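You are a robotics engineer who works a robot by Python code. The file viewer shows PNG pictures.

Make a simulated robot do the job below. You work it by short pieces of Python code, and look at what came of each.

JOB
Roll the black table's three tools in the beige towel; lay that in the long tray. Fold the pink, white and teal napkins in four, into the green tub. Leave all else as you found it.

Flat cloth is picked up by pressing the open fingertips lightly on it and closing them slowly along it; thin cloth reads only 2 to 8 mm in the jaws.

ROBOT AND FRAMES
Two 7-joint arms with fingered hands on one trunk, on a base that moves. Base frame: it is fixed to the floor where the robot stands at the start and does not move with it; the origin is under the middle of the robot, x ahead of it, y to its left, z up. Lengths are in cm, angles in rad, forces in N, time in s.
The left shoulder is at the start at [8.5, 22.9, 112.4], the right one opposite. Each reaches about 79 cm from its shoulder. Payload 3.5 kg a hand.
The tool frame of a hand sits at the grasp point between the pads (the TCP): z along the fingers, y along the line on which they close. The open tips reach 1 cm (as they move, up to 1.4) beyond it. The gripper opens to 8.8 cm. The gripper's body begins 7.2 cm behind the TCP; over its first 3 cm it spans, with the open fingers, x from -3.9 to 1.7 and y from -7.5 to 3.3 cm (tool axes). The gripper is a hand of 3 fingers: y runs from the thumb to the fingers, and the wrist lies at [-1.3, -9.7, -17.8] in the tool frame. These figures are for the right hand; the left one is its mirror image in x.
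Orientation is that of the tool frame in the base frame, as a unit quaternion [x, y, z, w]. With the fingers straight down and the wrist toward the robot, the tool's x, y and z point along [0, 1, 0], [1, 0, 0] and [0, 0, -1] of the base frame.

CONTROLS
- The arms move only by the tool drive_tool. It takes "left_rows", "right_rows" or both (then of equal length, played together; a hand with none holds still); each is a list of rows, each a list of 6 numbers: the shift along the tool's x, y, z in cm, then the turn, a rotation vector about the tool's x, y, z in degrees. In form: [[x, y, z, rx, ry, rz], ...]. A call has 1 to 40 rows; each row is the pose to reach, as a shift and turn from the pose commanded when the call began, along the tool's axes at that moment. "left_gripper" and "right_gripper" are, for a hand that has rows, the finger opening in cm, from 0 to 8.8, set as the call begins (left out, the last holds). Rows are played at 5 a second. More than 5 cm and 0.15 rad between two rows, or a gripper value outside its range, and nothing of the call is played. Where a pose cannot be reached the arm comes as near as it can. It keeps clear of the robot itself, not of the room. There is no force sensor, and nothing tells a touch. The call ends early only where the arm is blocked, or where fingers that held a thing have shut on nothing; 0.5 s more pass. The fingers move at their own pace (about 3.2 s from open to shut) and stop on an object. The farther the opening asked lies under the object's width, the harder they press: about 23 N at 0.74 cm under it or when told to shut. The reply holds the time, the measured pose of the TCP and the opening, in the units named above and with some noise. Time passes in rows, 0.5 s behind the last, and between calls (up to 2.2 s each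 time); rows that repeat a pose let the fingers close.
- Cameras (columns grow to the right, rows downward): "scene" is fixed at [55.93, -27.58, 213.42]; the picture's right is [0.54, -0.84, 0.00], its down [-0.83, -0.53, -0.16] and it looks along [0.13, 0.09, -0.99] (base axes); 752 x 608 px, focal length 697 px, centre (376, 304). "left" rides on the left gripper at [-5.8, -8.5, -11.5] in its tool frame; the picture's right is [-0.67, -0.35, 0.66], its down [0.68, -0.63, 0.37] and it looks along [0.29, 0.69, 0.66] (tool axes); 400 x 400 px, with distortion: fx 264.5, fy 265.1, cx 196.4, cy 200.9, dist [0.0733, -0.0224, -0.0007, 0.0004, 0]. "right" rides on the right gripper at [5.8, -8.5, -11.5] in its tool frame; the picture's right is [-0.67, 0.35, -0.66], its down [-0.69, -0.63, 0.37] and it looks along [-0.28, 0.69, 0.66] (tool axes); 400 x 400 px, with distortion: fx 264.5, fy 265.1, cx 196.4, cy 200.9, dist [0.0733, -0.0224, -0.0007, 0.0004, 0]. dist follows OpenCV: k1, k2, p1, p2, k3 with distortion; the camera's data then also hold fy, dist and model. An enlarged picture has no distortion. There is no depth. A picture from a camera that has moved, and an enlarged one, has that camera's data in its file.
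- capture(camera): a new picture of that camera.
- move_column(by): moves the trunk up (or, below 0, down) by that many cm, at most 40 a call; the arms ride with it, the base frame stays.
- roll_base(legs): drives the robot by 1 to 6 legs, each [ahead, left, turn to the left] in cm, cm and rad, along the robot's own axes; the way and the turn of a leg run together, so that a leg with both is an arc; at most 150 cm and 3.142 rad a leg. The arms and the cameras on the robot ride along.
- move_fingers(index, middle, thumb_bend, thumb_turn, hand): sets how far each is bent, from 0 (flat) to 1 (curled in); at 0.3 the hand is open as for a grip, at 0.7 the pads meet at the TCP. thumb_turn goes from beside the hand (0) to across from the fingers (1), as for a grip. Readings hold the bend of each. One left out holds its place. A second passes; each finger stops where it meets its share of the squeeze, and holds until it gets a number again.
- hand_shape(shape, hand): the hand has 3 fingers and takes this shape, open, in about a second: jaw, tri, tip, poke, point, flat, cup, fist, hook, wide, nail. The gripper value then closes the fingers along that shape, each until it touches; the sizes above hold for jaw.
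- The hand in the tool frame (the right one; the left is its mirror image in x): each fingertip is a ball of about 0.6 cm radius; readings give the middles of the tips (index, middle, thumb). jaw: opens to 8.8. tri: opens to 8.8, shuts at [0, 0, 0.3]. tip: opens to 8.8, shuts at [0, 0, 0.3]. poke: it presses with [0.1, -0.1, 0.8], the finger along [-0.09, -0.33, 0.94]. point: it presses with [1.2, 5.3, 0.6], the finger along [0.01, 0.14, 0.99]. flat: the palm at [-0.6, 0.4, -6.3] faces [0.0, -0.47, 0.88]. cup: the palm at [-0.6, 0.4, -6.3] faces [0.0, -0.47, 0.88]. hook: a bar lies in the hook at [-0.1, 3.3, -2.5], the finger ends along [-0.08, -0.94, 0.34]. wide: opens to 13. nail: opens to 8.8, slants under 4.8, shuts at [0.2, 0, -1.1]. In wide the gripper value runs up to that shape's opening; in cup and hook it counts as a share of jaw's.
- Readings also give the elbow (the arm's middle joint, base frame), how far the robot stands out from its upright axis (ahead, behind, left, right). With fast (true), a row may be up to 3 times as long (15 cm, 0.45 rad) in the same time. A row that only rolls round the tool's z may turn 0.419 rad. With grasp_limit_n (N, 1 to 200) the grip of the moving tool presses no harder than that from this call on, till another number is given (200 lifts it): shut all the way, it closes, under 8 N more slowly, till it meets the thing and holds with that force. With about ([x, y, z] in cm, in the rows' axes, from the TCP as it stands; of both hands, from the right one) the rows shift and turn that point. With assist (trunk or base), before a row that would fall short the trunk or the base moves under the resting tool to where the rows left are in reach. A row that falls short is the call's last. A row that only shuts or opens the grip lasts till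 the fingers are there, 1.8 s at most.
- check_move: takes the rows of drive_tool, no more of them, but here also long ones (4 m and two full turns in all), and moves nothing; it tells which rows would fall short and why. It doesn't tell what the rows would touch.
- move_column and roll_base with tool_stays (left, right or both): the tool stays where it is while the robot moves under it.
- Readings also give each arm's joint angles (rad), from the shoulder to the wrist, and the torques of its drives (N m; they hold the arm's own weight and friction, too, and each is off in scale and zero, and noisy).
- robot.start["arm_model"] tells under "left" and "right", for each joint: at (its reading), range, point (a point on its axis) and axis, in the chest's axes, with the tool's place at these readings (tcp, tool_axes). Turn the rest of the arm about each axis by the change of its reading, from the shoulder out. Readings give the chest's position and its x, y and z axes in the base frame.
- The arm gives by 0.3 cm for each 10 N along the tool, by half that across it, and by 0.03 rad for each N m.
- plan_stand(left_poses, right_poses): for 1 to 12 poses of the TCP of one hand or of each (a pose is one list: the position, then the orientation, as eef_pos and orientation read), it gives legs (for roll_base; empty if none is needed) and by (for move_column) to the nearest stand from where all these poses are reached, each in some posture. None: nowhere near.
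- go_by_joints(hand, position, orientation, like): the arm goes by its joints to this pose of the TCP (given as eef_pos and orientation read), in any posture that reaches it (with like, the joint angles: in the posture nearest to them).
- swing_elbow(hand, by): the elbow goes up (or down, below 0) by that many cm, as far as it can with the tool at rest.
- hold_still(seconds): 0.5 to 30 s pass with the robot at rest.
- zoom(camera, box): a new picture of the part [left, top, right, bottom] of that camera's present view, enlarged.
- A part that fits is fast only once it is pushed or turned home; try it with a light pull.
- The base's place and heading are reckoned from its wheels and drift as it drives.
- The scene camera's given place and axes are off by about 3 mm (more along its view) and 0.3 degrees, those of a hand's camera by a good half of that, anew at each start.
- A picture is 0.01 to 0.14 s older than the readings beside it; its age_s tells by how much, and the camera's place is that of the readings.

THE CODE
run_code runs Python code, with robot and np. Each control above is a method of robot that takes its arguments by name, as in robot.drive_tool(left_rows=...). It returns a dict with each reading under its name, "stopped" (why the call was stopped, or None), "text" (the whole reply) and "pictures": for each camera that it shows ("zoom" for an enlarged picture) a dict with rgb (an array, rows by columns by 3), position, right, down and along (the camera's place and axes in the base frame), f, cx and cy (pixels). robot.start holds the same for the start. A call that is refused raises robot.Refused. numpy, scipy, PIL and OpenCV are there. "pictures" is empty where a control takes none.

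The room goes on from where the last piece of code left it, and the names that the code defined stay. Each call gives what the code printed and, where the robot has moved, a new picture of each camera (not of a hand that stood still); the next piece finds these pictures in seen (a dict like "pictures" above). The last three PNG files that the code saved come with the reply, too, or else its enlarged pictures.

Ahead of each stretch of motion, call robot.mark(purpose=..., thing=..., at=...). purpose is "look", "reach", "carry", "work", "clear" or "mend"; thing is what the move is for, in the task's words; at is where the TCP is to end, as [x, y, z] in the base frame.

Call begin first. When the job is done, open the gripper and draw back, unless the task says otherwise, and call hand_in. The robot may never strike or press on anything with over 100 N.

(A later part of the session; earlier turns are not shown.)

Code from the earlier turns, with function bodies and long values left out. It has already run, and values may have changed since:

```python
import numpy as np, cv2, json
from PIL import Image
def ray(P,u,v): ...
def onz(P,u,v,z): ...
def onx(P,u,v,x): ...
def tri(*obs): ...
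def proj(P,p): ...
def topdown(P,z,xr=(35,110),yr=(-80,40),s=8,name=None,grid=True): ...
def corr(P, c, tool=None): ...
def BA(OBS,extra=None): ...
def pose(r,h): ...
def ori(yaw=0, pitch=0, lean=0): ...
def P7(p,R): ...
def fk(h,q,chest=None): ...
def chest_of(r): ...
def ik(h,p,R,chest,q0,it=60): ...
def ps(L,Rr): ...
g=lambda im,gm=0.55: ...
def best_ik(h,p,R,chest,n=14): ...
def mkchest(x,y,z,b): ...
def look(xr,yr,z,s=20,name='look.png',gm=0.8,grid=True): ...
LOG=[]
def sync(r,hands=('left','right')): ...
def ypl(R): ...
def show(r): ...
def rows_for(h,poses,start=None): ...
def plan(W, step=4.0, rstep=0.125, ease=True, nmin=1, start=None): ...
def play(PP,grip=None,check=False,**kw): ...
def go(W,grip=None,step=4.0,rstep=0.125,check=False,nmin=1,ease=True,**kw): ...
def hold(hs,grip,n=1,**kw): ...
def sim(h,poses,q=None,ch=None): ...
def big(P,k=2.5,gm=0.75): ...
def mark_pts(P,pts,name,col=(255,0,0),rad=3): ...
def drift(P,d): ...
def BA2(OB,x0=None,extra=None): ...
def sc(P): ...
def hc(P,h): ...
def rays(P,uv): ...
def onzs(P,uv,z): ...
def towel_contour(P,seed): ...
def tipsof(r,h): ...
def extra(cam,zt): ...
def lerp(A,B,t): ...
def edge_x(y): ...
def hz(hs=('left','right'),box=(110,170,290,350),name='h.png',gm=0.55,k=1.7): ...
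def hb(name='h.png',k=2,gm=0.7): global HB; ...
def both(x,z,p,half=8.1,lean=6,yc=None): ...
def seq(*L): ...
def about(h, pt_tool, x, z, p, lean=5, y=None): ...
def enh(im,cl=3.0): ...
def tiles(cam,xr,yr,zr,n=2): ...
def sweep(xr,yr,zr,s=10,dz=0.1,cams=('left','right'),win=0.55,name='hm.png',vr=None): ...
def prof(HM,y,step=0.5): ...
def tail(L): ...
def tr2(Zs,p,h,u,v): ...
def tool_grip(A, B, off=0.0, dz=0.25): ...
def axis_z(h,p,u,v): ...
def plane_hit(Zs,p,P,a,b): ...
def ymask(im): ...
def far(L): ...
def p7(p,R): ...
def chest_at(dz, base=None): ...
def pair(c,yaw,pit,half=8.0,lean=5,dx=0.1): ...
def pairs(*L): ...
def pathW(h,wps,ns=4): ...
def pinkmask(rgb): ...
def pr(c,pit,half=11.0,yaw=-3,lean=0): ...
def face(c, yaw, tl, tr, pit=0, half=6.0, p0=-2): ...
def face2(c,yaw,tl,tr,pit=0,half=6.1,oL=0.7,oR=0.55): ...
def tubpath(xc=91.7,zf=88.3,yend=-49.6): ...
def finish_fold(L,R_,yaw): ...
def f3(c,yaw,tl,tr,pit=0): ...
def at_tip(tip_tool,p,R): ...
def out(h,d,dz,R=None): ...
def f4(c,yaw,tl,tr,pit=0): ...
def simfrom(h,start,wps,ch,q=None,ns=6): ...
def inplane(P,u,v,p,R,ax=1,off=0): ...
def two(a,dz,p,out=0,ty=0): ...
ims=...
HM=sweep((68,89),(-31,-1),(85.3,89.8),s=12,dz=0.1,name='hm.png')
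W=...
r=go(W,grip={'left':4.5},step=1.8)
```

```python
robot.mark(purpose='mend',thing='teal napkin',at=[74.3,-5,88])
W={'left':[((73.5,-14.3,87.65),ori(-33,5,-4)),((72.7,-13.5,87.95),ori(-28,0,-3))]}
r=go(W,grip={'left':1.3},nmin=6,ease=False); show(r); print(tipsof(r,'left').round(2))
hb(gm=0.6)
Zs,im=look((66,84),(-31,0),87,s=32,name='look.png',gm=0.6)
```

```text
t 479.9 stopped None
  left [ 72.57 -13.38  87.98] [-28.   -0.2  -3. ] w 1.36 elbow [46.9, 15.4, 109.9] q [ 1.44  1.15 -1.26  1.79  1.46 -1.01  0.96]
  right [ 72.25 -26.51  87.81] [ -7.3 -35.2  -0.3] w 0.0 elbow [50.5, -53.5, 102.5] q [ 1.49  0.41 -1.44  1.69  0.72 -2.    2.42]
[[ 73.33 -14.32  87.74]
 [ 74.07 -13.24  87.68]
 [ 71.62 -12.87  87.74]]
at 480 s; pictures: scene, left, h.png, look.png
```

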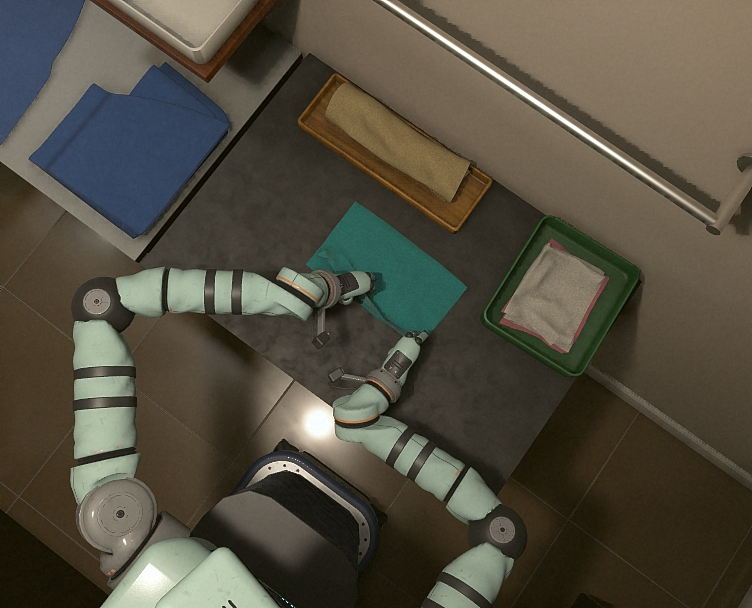

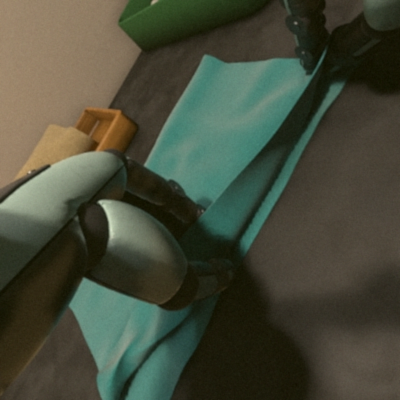

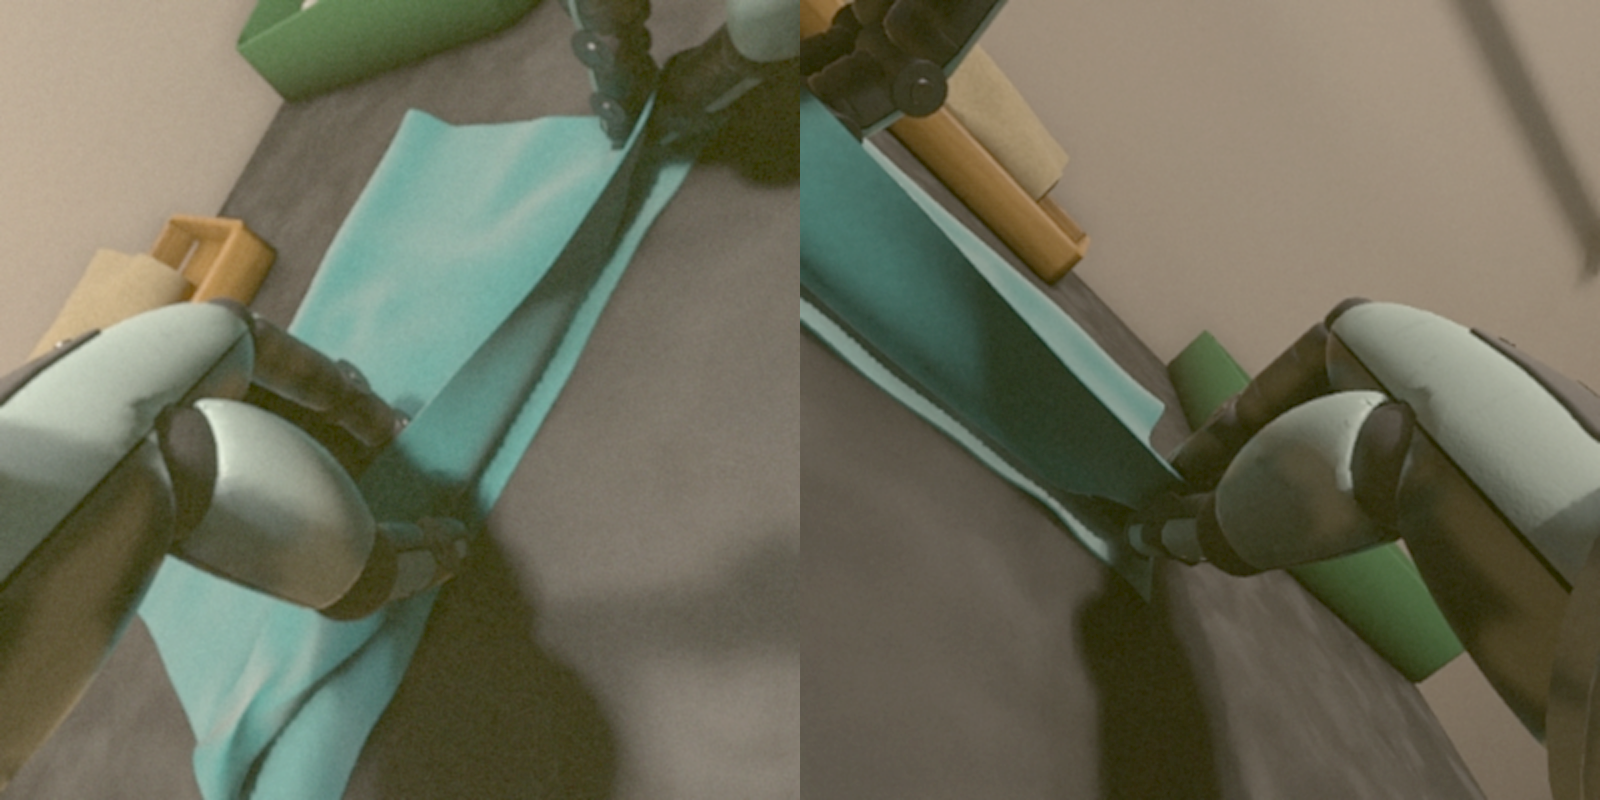

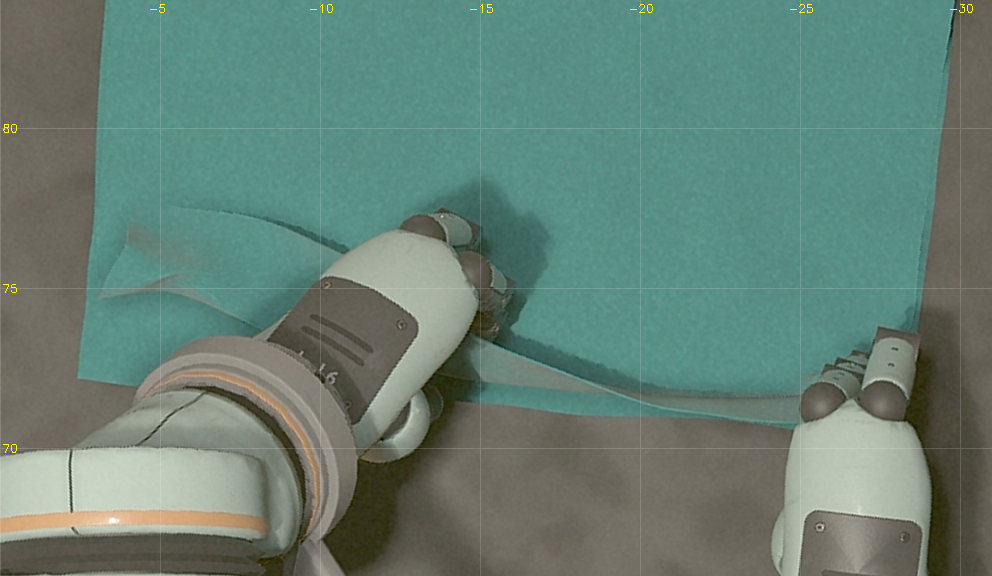

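```python
W={'left':[((73.1,-9.8,87.9),ori(-20,-3,-2)),((74.1,-5.6,87.75),ori(-11,-7,0))]}
r=go(W,step=1.1); show(r); print(tipsof(r,'left').round(2))
hb(gm=0.6)
Zs,im=look((66,90),(-31,2),87,s=30,name='look.png',gm=0.6)
```

```text
t 482.2 stopped None
  left [74.03 -5.47 87.75] [-11.1  -7.2   0. ] w 1.38 elbow [43.4, 19.0, 109.8] q [ 1.32  1.3  -1.22  1.89  1.14 -1.04  1.32]
  right [ 72.26 -26.51  87.81] [ -7.3 -35.2  -0.3] w 0.0 elbow [50.5, -53.5, 102.5] q [ 1.49  0.41 -1.44  1.69  0.72 -2.    2.42]
[[75.14 -6.19 87.68]
 [75.48 -4.81 87.66]
 [72.96 -5.28 87.43]]
at 482 s; pictures: scene, left, h.png, look.png
```

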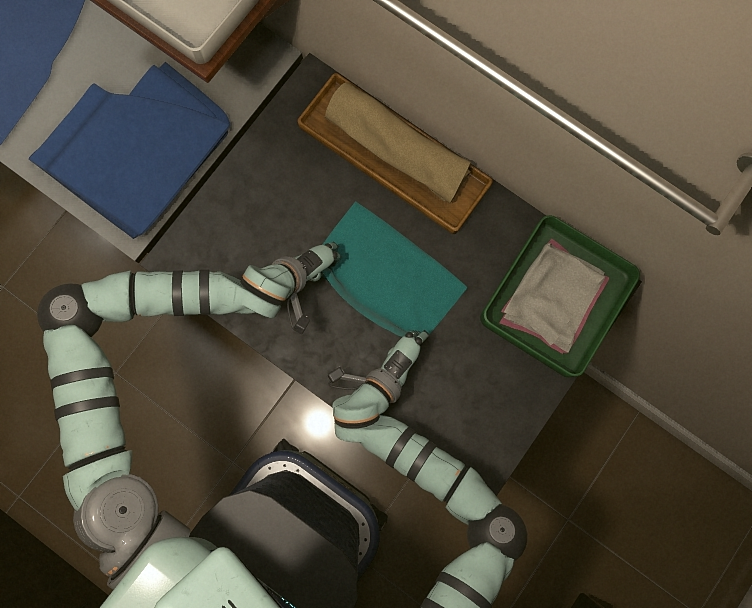

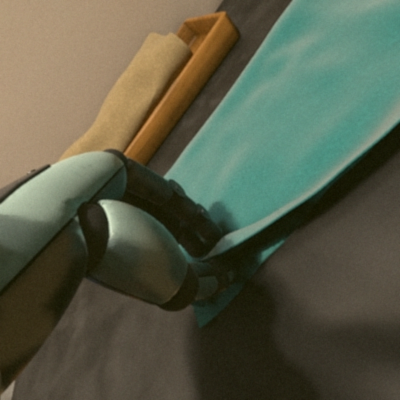

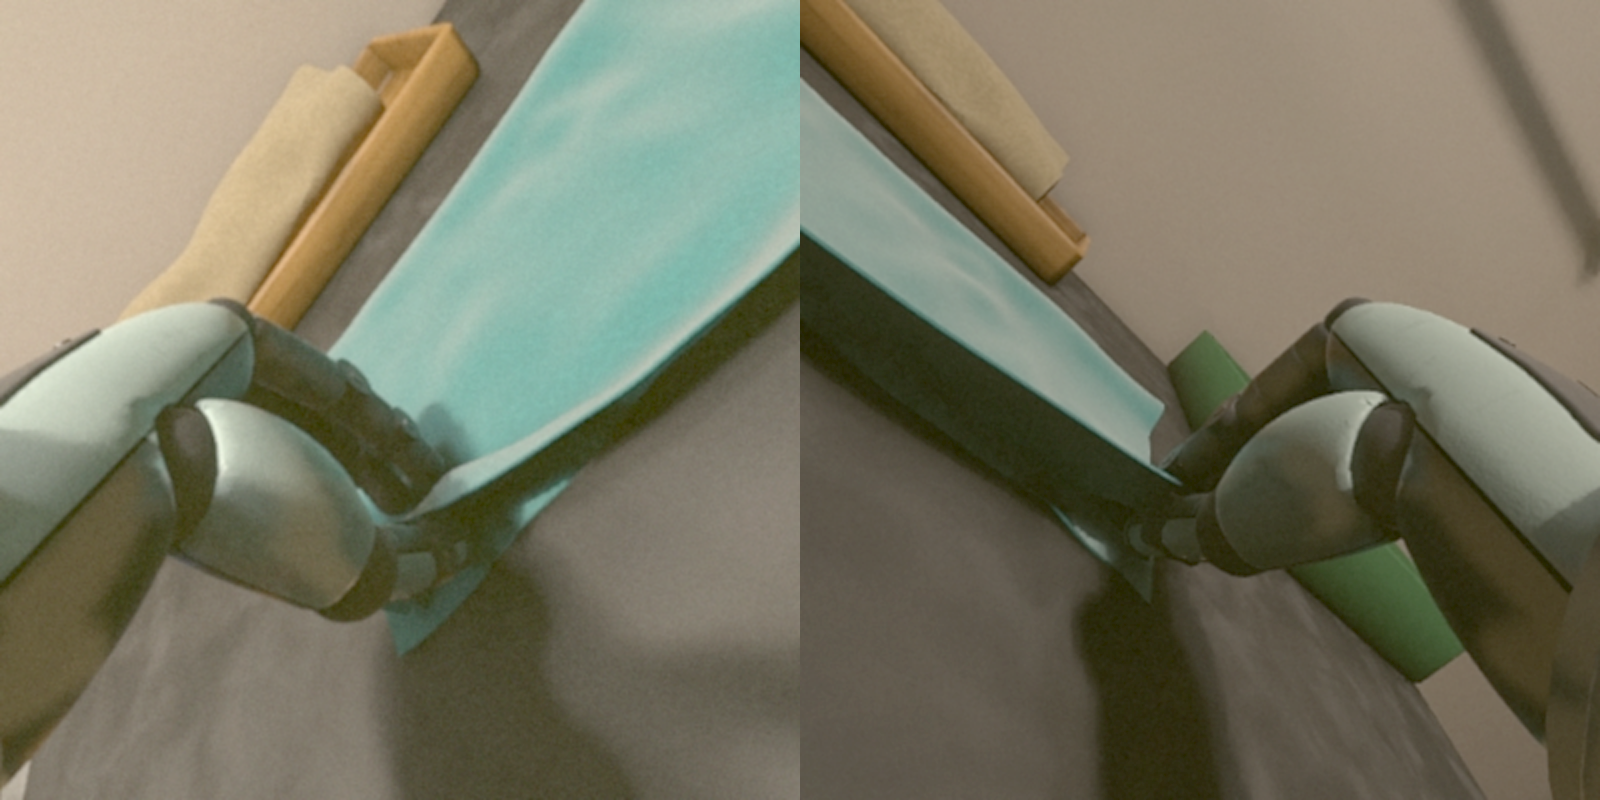

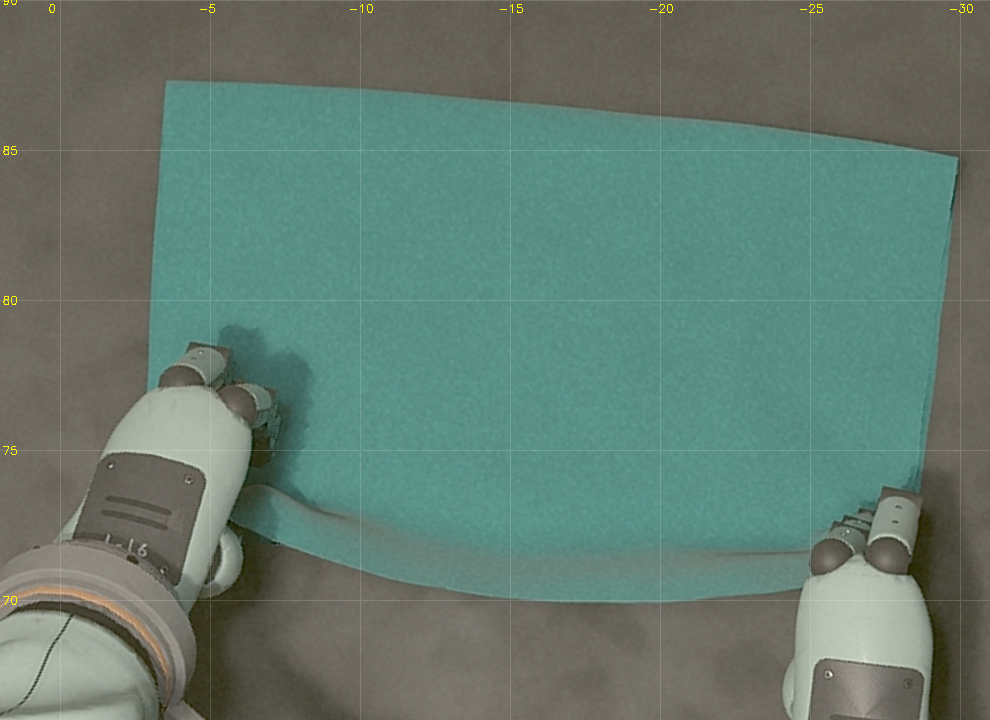

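```python
r=hold(['left'],{'left':0},n=1,grasp_limit_n=12)
robot.mark(purpose='mend',thing='teal napkin',at=[76,-5,87.8])
def both(xl,z,p,yl=-5.4,dx=-2.2,dy=-21.2):
    s=(xl-75)*-0.11
    return {'left':(np.array([xl,yl+s,z]),ori(-7.5,p,0)),'right':(np.array([xl+dx,yl+s+dy,z]),ori(-7.5,p,0))}
W=pairs({'left':((75.5,-5.5,90.5),ori(-9,-14,0)),'right':((73.6,-26.6,90.5),ori(-7.5,-32,0))},both(80,96,-24),both(86,100.3,-25),both(89.3,100,-26),both(88.6,98.3,-27),both(84.5,96.6,-28),both(80.6,93.6,-29),both(78.4,91,-30))
for h in W: sim(h,pathW(h,W[h]))
r=go(W,step=2.0); show(r)
hb(gm=0.6)
Zs,im=look((66,94),(-34,2),86.5,s=28,name='look.png',gm=0.6)
```

```text
left q [ 1.13  1.24 -1.05  1.9   0.52 -0.98  1.64] margin 0.61 err 0.03 elbow [ 43.  19. 106.] wrist [ 61.  -2. 102.] reach 38.8
right q [ 1.57  0.44 -1.36  1.57  0.79 -1.8   2.22] margin 0.60 err 0.02 elbow [ 51. -53. 105.] wrist [ 59. -26. 102.] reach 45.7
t 489.0 stopped None
  left [78.33 -5.64 90.99] [ -7.5 -30.2  -0.1] w 0.0 elbow [42.5, 19.4, 106.3] q [ 1.13  1.25 -1.06  1.92  0.5  -0.98  1.66]
  right [ 76.11 -27.01  91.01] [ -7.5 -29.7  -0. ] w 0.0 elbow [51.0, -53.7, 105.1] q [ 1.56  0.44 -1.34  1.58  0.8  -1.82  2.22]
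at 489 s; pictures: scene, right, left, h.png, look.png
```

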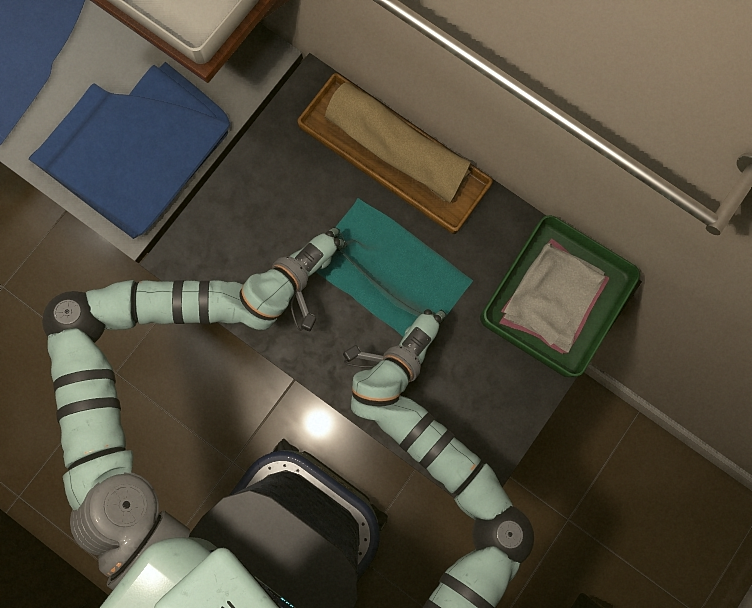

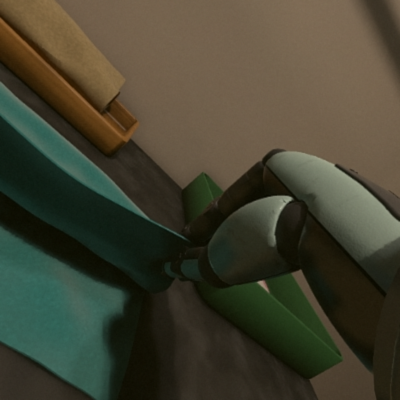

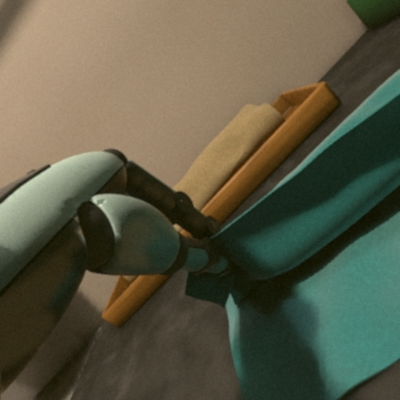

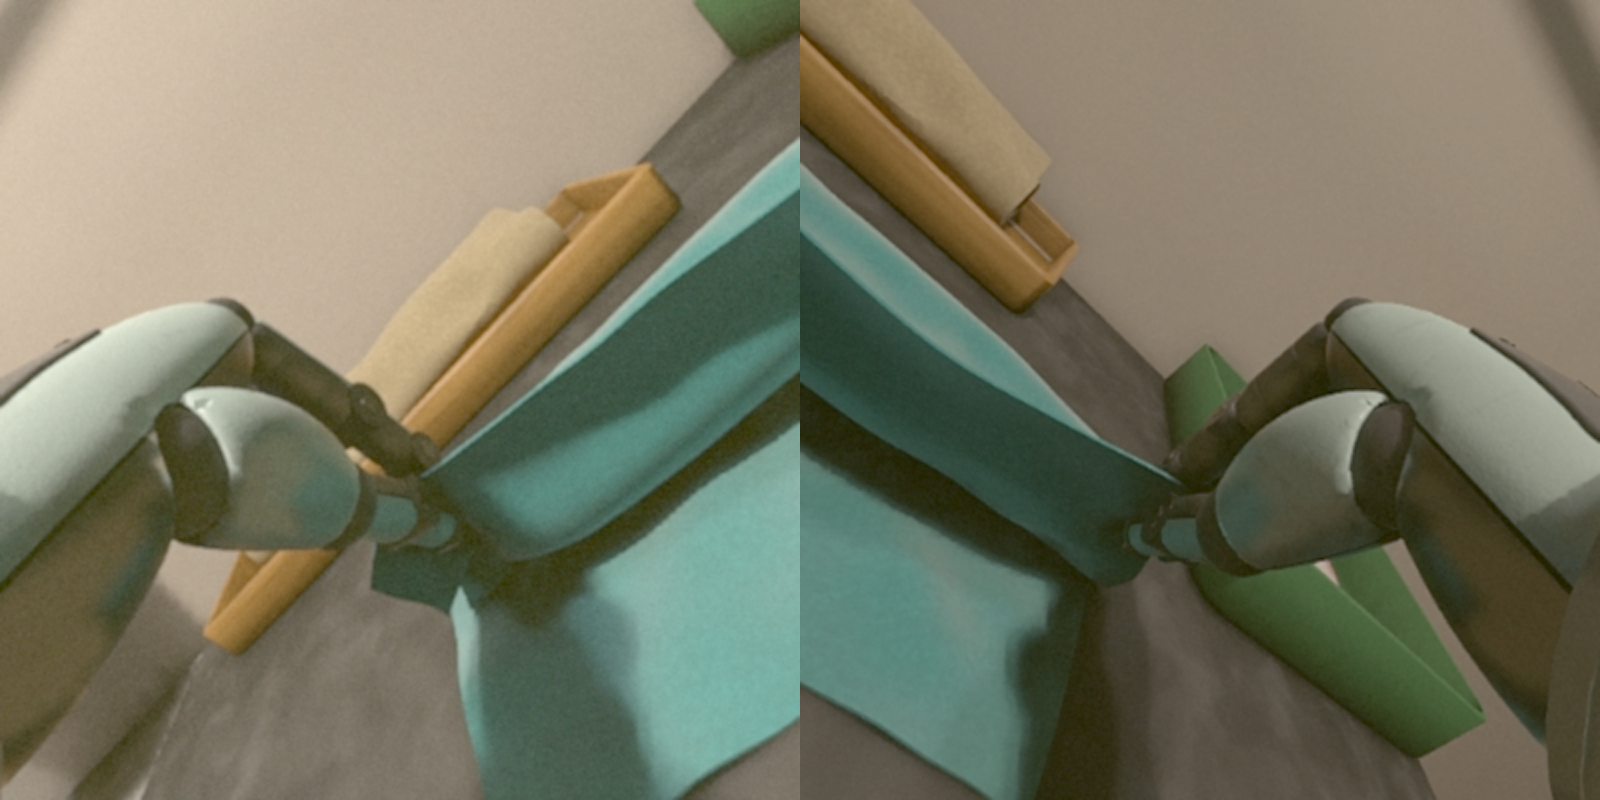

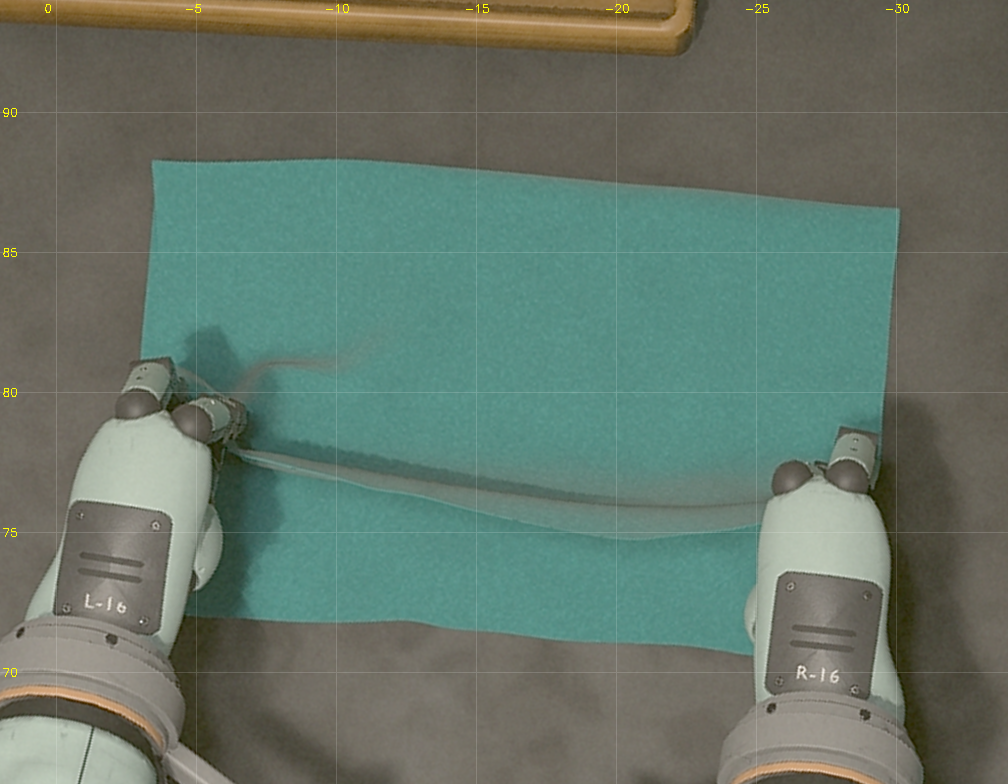

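```python
Lp=np.array([75.2,-5.1,87.8]); Rp=np.array([73.8,-26.75,87.8])
r=go(pairs(two(0.9,1.5,-33),two(0,0,-35)),step=1.0); show(r)
hb(gm=0.6)
Zs,im=look((66,94),(-34,2),86.5,s=28,name='look.png',gm=0.6)
```

```text
t 490.8 stopped None
  left [75.1  -4.97 87.78] [ -7.7 -35.    0. ] w 0.0 elbow [39.8, 20.8, 103.4] q [ 0.93  1.26 -1.    2.03  0.22 -1.    1.83]
  right [ 73.75 -26.77  87.83] [ -7.3 -34.9  -0.2] w 0.0 elbow [50.5, -53.6, 102.4] q [ 1.48  0.41 -1.42  1.64  0.67 -1.92  2.36]
at 492 s; pictures: scene, right, left, h.png, look.png
```

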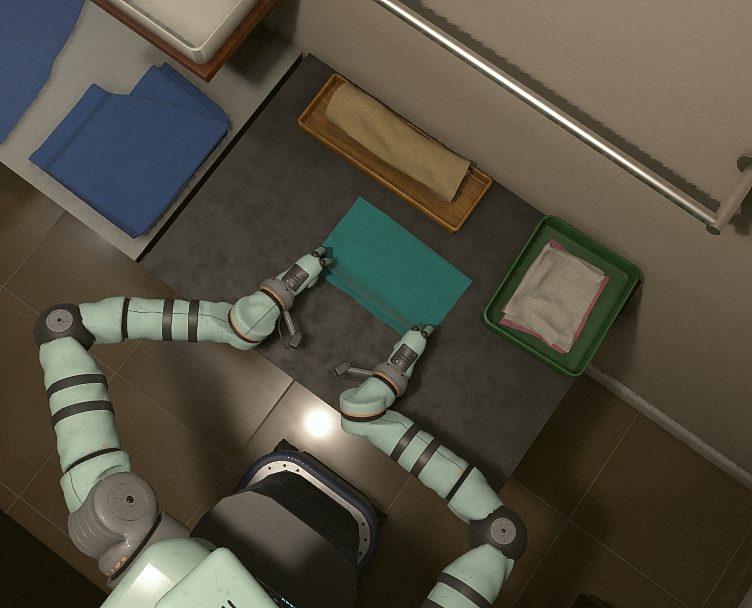

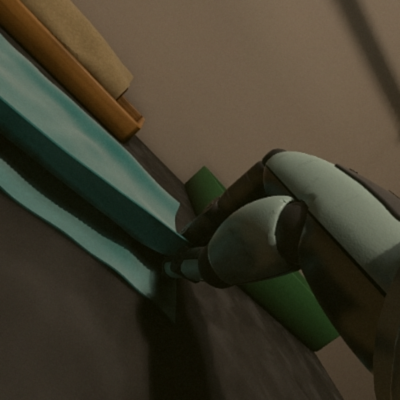

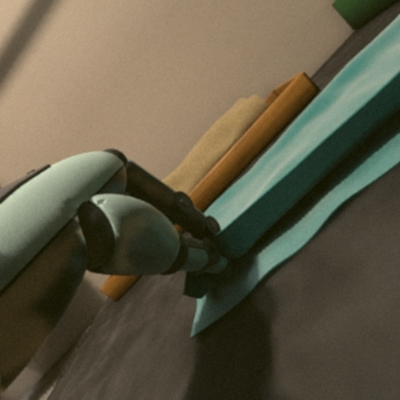

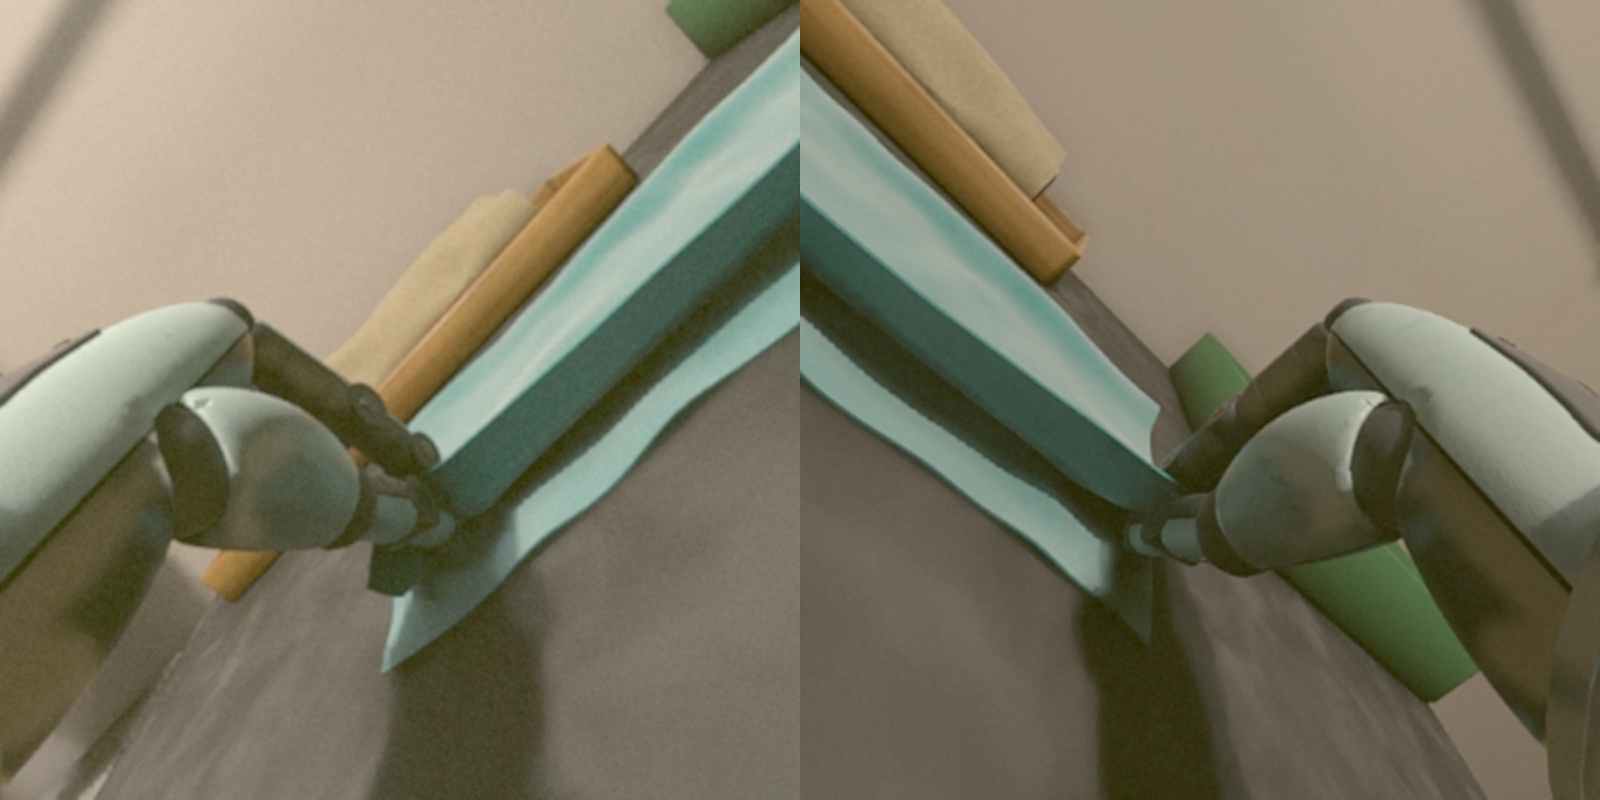

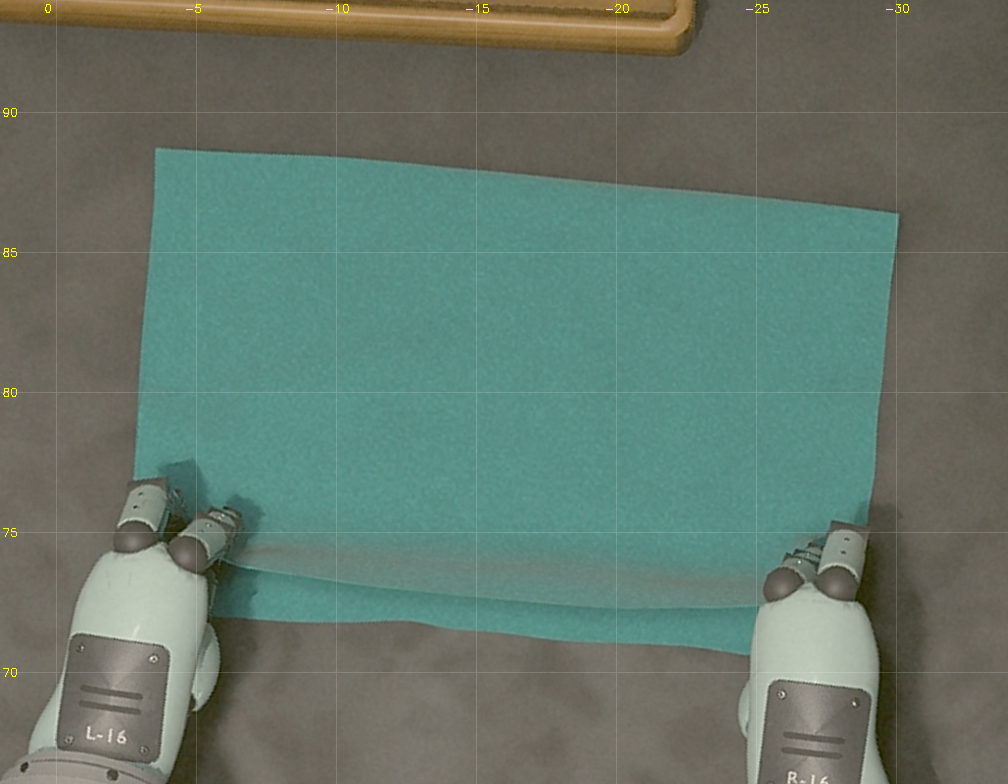

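```python
robot.mark(purpose='clear',thing='teal napkin',at=[71,-4,93])
r=go(pairs(two(-0.1,.2,-35),two(-.5,.5,-35)),grip={'left':2.2,'right':2.2},nmin=4,ease=False)
r=go(pairs(two(-3.2,0.9,-33,.2),two(-4.8,5.3,-25,.7,8)),step=1.5); show(r)
hb(gm=0.6)
Zs,im=look((66,94),(-34,2),86.3,s=28,name='look.png',gm=0.6)
```

```text
t 494.8 stopped None
  left [70.44 -3.59 93.07] [-15.3 -25.2  -0.2] w 2.25 elbow [36.6, 23.3, 111.5] q [ 1.08  1.55 -1.03  2.19  0.66 -0.83  1.55]
  right [ 68.89 -26.82  93.18] [  0.4 -25.1  -0.3] w 2.16 elbow [50.7, -56.9, 105.5] q [ 1.53  0.54 -1.26  1.91  0.96 -1.98  2.22]
at 495 s; pictures: scene, right, left, h.png, look.png
```

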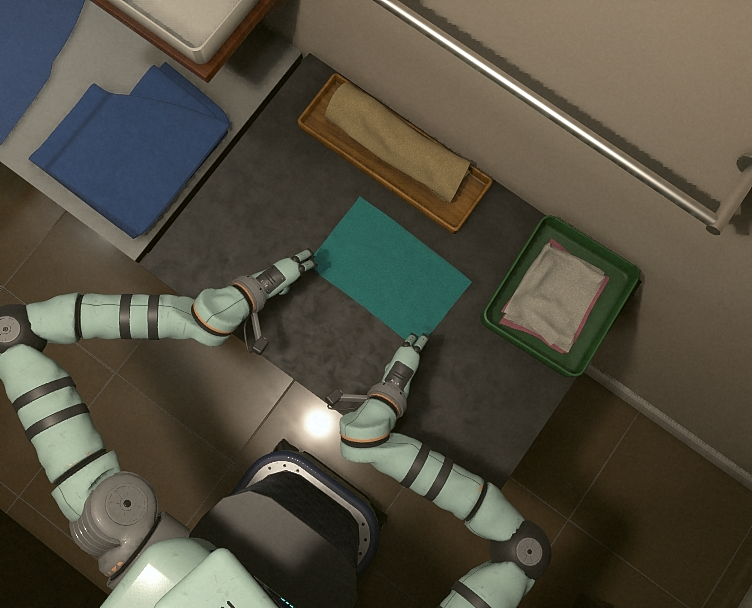

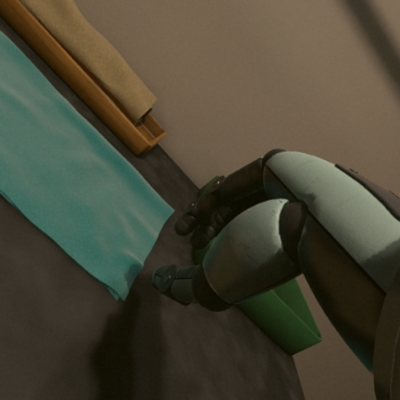

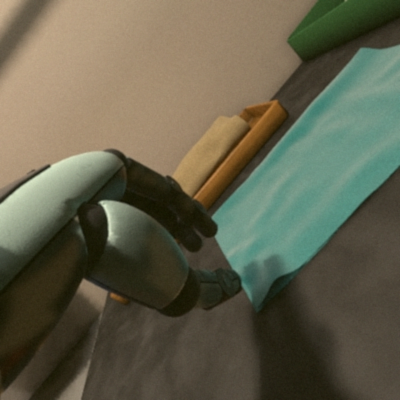

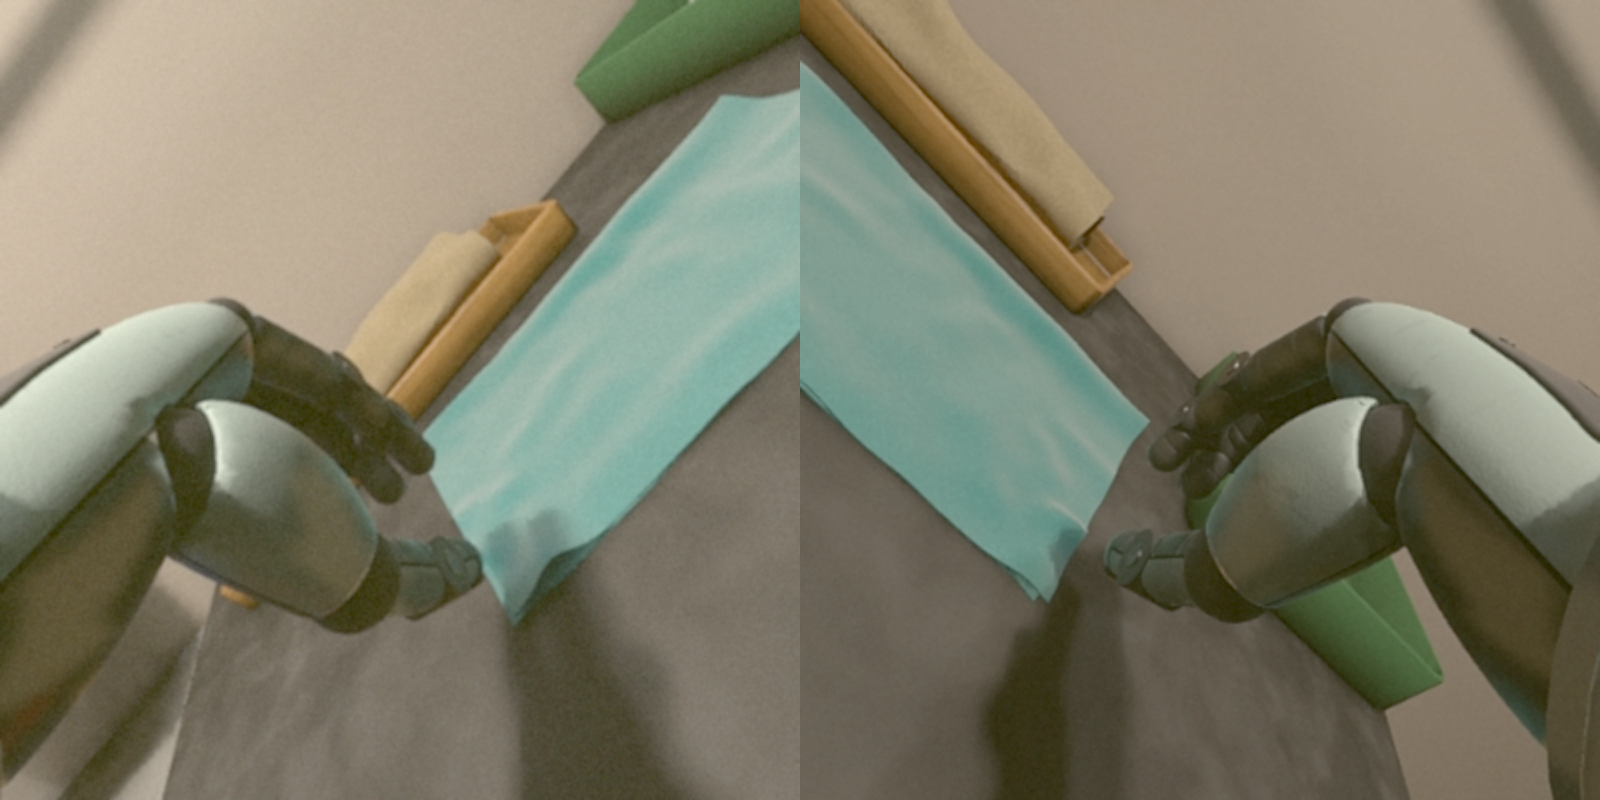

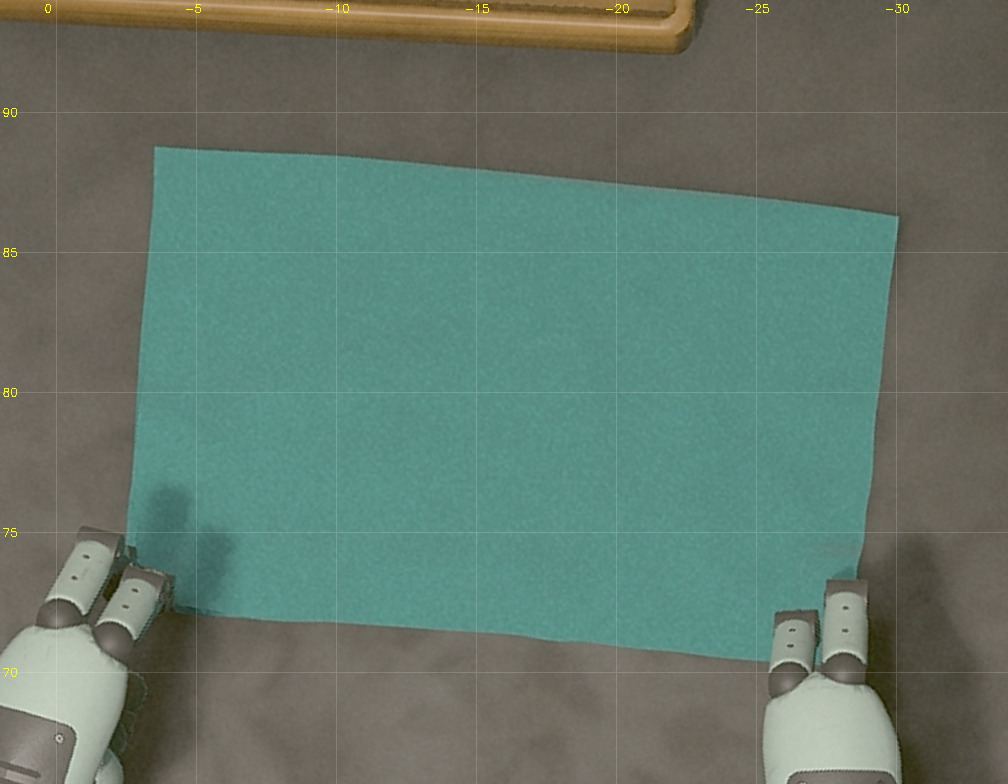

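```python
for i,q in enumerate(LOG):
    try:
        pl,Rl=pose(q,'left'); pr_,Rr=pose(q,'right'); a=ypl(Rl); b=ypl(Rr)
    except Exception as e: continue
    if a[0]<-70 and b[0]>60 and q['time_s']<425:
        tl=tipsof(q,'left'); tr=tipsof(q,'right')
        print(i,q['time_s'],'L',pl.round(2),a,q['left_gripper_width'],tl[:,2].round(2),'R',pr_.round(2),b,q['right_gripper_width'],tr[:,2].round(2),q['robot x, y, heading'][:2])
```

```text
107 279.2 L [ 73.85 -13.9   90.43] [-92.  -2.   4.] 3.84 [90.07 90.27 90.12] R [ 86.03 -14.34  90.49] [88.2 -2.2 -5.8] 3.86 [90.28 90.31 90.16] [27.55, -15.23]
108 280.9 L [ 73.84 -13.87  87.1 ] [-92.   -1.7   3.2] 3.96 [86.73 86.92 86.89] R [ 85.99 -14.27  87.03] [88.2 -0.9 -4.3] 3.98 [86.77 86.77 86.66] [27.55, -15.23]
109 283.2 L [ 73.84 -13.83  87.12] [-91.8  -3.2   1.3] 0.09 [86.86 86.94 86.88] R [ 85.92 -14.28  87.1 ] [88.2 -0.6 -4. ] 0.0 [86.75 86.71 86.83] [27.54, -15.23]
110 285.5 L [ 73.97 -14.02  93.97] [-92.  -2.   3.] 0.0 [93.74 93.59 93.81] R [ 86.13 -14.37  94.02] [88.2 -1.9 -7. ] 0.0 [93.63 93.7  93.73] [27.55, -15.23]
111 287.4 L [ 75.48 -15.42 101.48] [-92.9  -1.8   8.7] 0.0 [101.2  101.17 101.33] R [ 87.64 -14.75 101.51] [ 87.1  -2.1 -14.7] 0.0 [101.06 101.31 101.23] [27.55, -15.23]
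112 296.6 L [ 85.58 -44.66  94.78] [-93.1  -1.1  18. ] 0.0 [94.43 94.6  94.66] R [ 97.86 -43.99  94.78] [ 87.2  -2.9 -26.5] 0.0 [94.26 94.77 94.52] [27.15, -28.11]
113 299.2 L [ 85.45 -49.92  88.02] [-93.1   3.9  17.7] 0.0 [87.68 87.84 88.02] R [ 97.76 -49.25  88.11] [ 87.2  -7.6 -26.2] 0.0 [87.59 88.1  87.76] [27.15, -28.11]
114 300.7 L [ 85.47 -50.06  88.86] [-93.    3.9  17.7] 2.37 [88.28 88.76 88.68] R [ 97.77 -49.4   88.93] [ 87.1  -8.1 -25.9] 2.37 [88.72 89.3  88.39] [27.15, -28.11]
126 341.7 L [ 60.08 -12.62  94.99] [-94.9  -2.1   3. ] 3.82 [94.73 94.83 94.54] R [ 71.9  -13.62  95.01] [85.4 -1.8 -5. ] 3.98 [94.71 94.87 94.72] [13.44, -21.58]
127 346.0 L [ 74.1  -18.44  87.22] [-94.6  -3.    1.3] 4.0 [87.02 87.08 86.87] R [ 85.65 -19.46  87.  ] [85.6 -0.7 -4.4] 4.0 [86.66 86.81 86.69] [27.02, -28.02]
128 348.2 L [ 74.1  -18.56  87.15] [-94.4  -2.5   1.2] 1.08 [86.97 86.75 86.83] R [ 85.64 -19.42  87.09] [85.6 -0.7 -4.4] 0.0 [86.79 86.84 86.81] [27.01, -28.02]
129 350.7 L [ 74.22 -18.54  88.28] [-94.5  -2.1   1.3] 0.0 [87.93 88.02 88.04] R [ 85.73 -19.4   87.11] [85.6 -0.9 -4.4] 0.0 [86.85 86.76 86.82] [27.02, -28.02]
130 352.4 L [ 74.42 -18.45  88.22] [-94.5  -0.8   0.1] 4.07 [87.93 87.97 87.89] R [ 85.73 -19.39  87.11] [85.6 -0.9 -4.4] 0.0 [86.85 86.76 86.82] [27.02, -28.02]
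131 353.4 L [ 74.45 -18.49  87.11] [-94.4  -0.6   0. ] 4.12 [86.81 86.78 86.79] R [ 85.71 -19.41  87.11] [85.4 -0.9 -4.6] 0.0 [86.85 86.76 86.82] [27.02, -28.02]
132 355.9 L [ 74.4  -18.49  87.15] [-94.4   0.1   0.3] 0.0 [86.82 86.83 86.91] R [ 85.7  -19.41  87.11] [85.4 -0.9 -4.6] 0.0 [86.85 86.76 86.82] [27.01, -28.02]
133 359.5 L [ 76.34 -21.22 101.26] [-93.1  -2.1   8.8] 0.0 [100.91 101.12 100.99] R [ 87.68 -20.84 101.33] [ 87.   -1.8 -17.2] 0.0 [100.95 101.37 101.01] [27.02, -28.02]
134 365.6 L [ 85.91 -44.63  95.  ] [-91.8  -0.9  17.8] 0.0 [94.63 95.01 94.78] R [ 97.57 -44.07  95.02] [ 88.  -3. -26.] 0.0 [94.63 95.22 94.69] [27.02, -28.02]
135 373.0 L [ 71.16 -14.51  88.05] [-93.1  -9.9   2.9] 0.0 [87.75 87.9  87.62] R [ 82.9  -14.16  87.89] [87.1  5.9 -8.1] 0.0 [87.52 87.77 87.7 ] [27.02, -28.02]
136 374.6 L [ 71.08 -13.91  88.8 ] [-93.1  -9.9   2.9] 2.42 [88.66 88.94 88.09] R [ 82.87 -13.61  88.71] [87.2  6.  -8.2] 2.76 [88.15 88.3  88.77] [27.02, -28.02]
137 376.7 L [ 68.52 -17.04  93.94] [-75.   -7.9   0. ] 2.42 [93.76 93.97 93.3 ] R [ 85.5  -22.09  93.92] [ 70.3 -11.7  -8.1] 2.76 [93.97 94.1  93.38] [27.02, -28.02]
138 379.4 L [ 66.97 -23.53  87.59] [-92.1 -15.1   0. ] 2.44 [87.65 87.87 86.81] R [ 87.57 -26.24  87.17] [ 82.   3. -10.] 2.69 [86.7  86.89 87.13] [27.02, -28.02]
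139 381.7 L [ 67.04 -23.56  87.61] [-92.1 -14.9   0.2] 2.46 [87.66 87.88 86.81] R [ 84.52 -26.    87.15] [ 81.9   3.  -10.1] 2.74 [86.68 86.88 87.1 ] [27.02, -28.02]
152 409.9 L [ 71.82 -12.43  89.99] [-103.3    0.4    0.1] 3.5 [89.75 89.65 89.84] R [ 82.94 -14.52  89.95] [76.7 -1.1 -3.3] 3.36 [89.69 89.65 89.76] [27.02, -28.02]
153 411.6 L [ 72.19 -12.56  87.15] [-103.2    0.3    0.2] 3.52 [86.81 86.81 87.  ] R [ 82.94 -14.54  87.06] [76.8 -1.  -3.3] 3.38 [86.8  86.76 86.82] [27.02, -28.02]
154 414.1 L [ 72.24 -12.6   87.17] [-103.2    0.4    0.4] 0.51 [86.98 86.9  86.94] R [ 82.97 -14.49  87.13] [76.8 -1.4 -3.1] 0.3 [86.97 86.79 86.94] [27.02, -28.02]
155 417.8 L [ 74.49 -22.5  101.05] [-95.1  -2.1   8.9] 0.37 [100.81 100.88 100.81] R [ 85.46 -22.89 101.06] [ 85.   -2.  -16.1] 0.0 [100.69 100.92 100.88] [27.02, -28.02]
156 421.8 L [ 86.29 -47.3  100.  ] [-91.8  -1.9  18. ] 0.37 [99.67 99.97 99.79] R [ 97.29 -47.17 100.04] [ 88.1  -2.2 -27. ] 0.0 [ 99.62 100.08  99.88] [27.02, -28.02]
157 423.7 L [ 86.29 -51.12 100.06] [-83.  -15.9  18.2] 0.37 [ 99.92 100.19  99.69] R [ 97.19 -49.21  99.94] [ 97.2  11.6 -27. ] 0.0 [ 99.52  99.96 100.08] [27.02, -28.02]
at 495 s; pictures: none, as the robot has not moved
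```

```python
robot.mark(purpose='reach',thing='teal napkin',at=[73.9,-15.3,86.8])
W={'left':[((71.5,-7,94.5),ori(-52,-10,0)),((73.3,-12,93.5),ori(-92,0.4,0))],
   'right':[((69.8,-27.5,94.5),ori(22,-12,-1)),((70.8,-27.5,94.5),ori(48,-2,-3))]}
for h in W: sim(h,pathW(h,W[h]))
r=go(W,grip={'left':4.0,'right':4.0},rstep=0.135); show(r)
r=robot.roll_base(legs=[[13.6,0,0]],tool_stays='left'); sync(r); show(r); print(r['robot x, y, heading'])
hb(gm=0.6)
Zs,im=look((66,94),(-34,2),86.3,s=28,name='look.png',gm=0.6)
```

```text
left q [ 1.58  1.02 -1.25  1.24  2.6  -1.45 -0.68] margin 0.26 err 0.01 elbow [ 50.  12. 112.] wrist [ 75.  -2. 111.] reach 51.1
right q [ 1.64  0.71 -1.19  1.59  1.59 -1.17  0.71] margin 0.61 err 0.01 elbow [ 50. -60. 111.] wrist [ 64. -35. 112.] reach 45.3
t 497.7 stopped None
  left [ 73.23 -11.88  93.53] [-91.9  -0.1   0.2] w 3.84 elbow [49.3, 12.0, 111.9] q [ 1.57  1.05 -1.24  1.28  2.6  -1.44 -0.68]
  right [ 70.72 -27.59  94.59] [48.  -1.7 -2.9] w 3.91 elbow [50.1, -60.7, 109.9] q [ 1.62  0.71 -1.14  1.6   1.58 -1.23  0.73]
t 501.2 stopped None
  left [ 73.28 -11.84  93.56] [-92.1   0.3   0.2] w 3.84 elbow [55.6, 19.2, 114.2] q [ 1.48  1.41 -1.22  1.98  2.44 -1.15 -0.5 ]
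  right [ 84.37 -28.21  94.6 ] [48.  -1.8 -3. ] w 3.91 elbow [63.8, -61.3, 109.9] q [ 1.62  0.7  -1.15  1.6   1.58 -1.23  0.73]
[26.67, -27.7, -0.049]
at 501 s; pictures: scene, right, left, h.png, look.png
```

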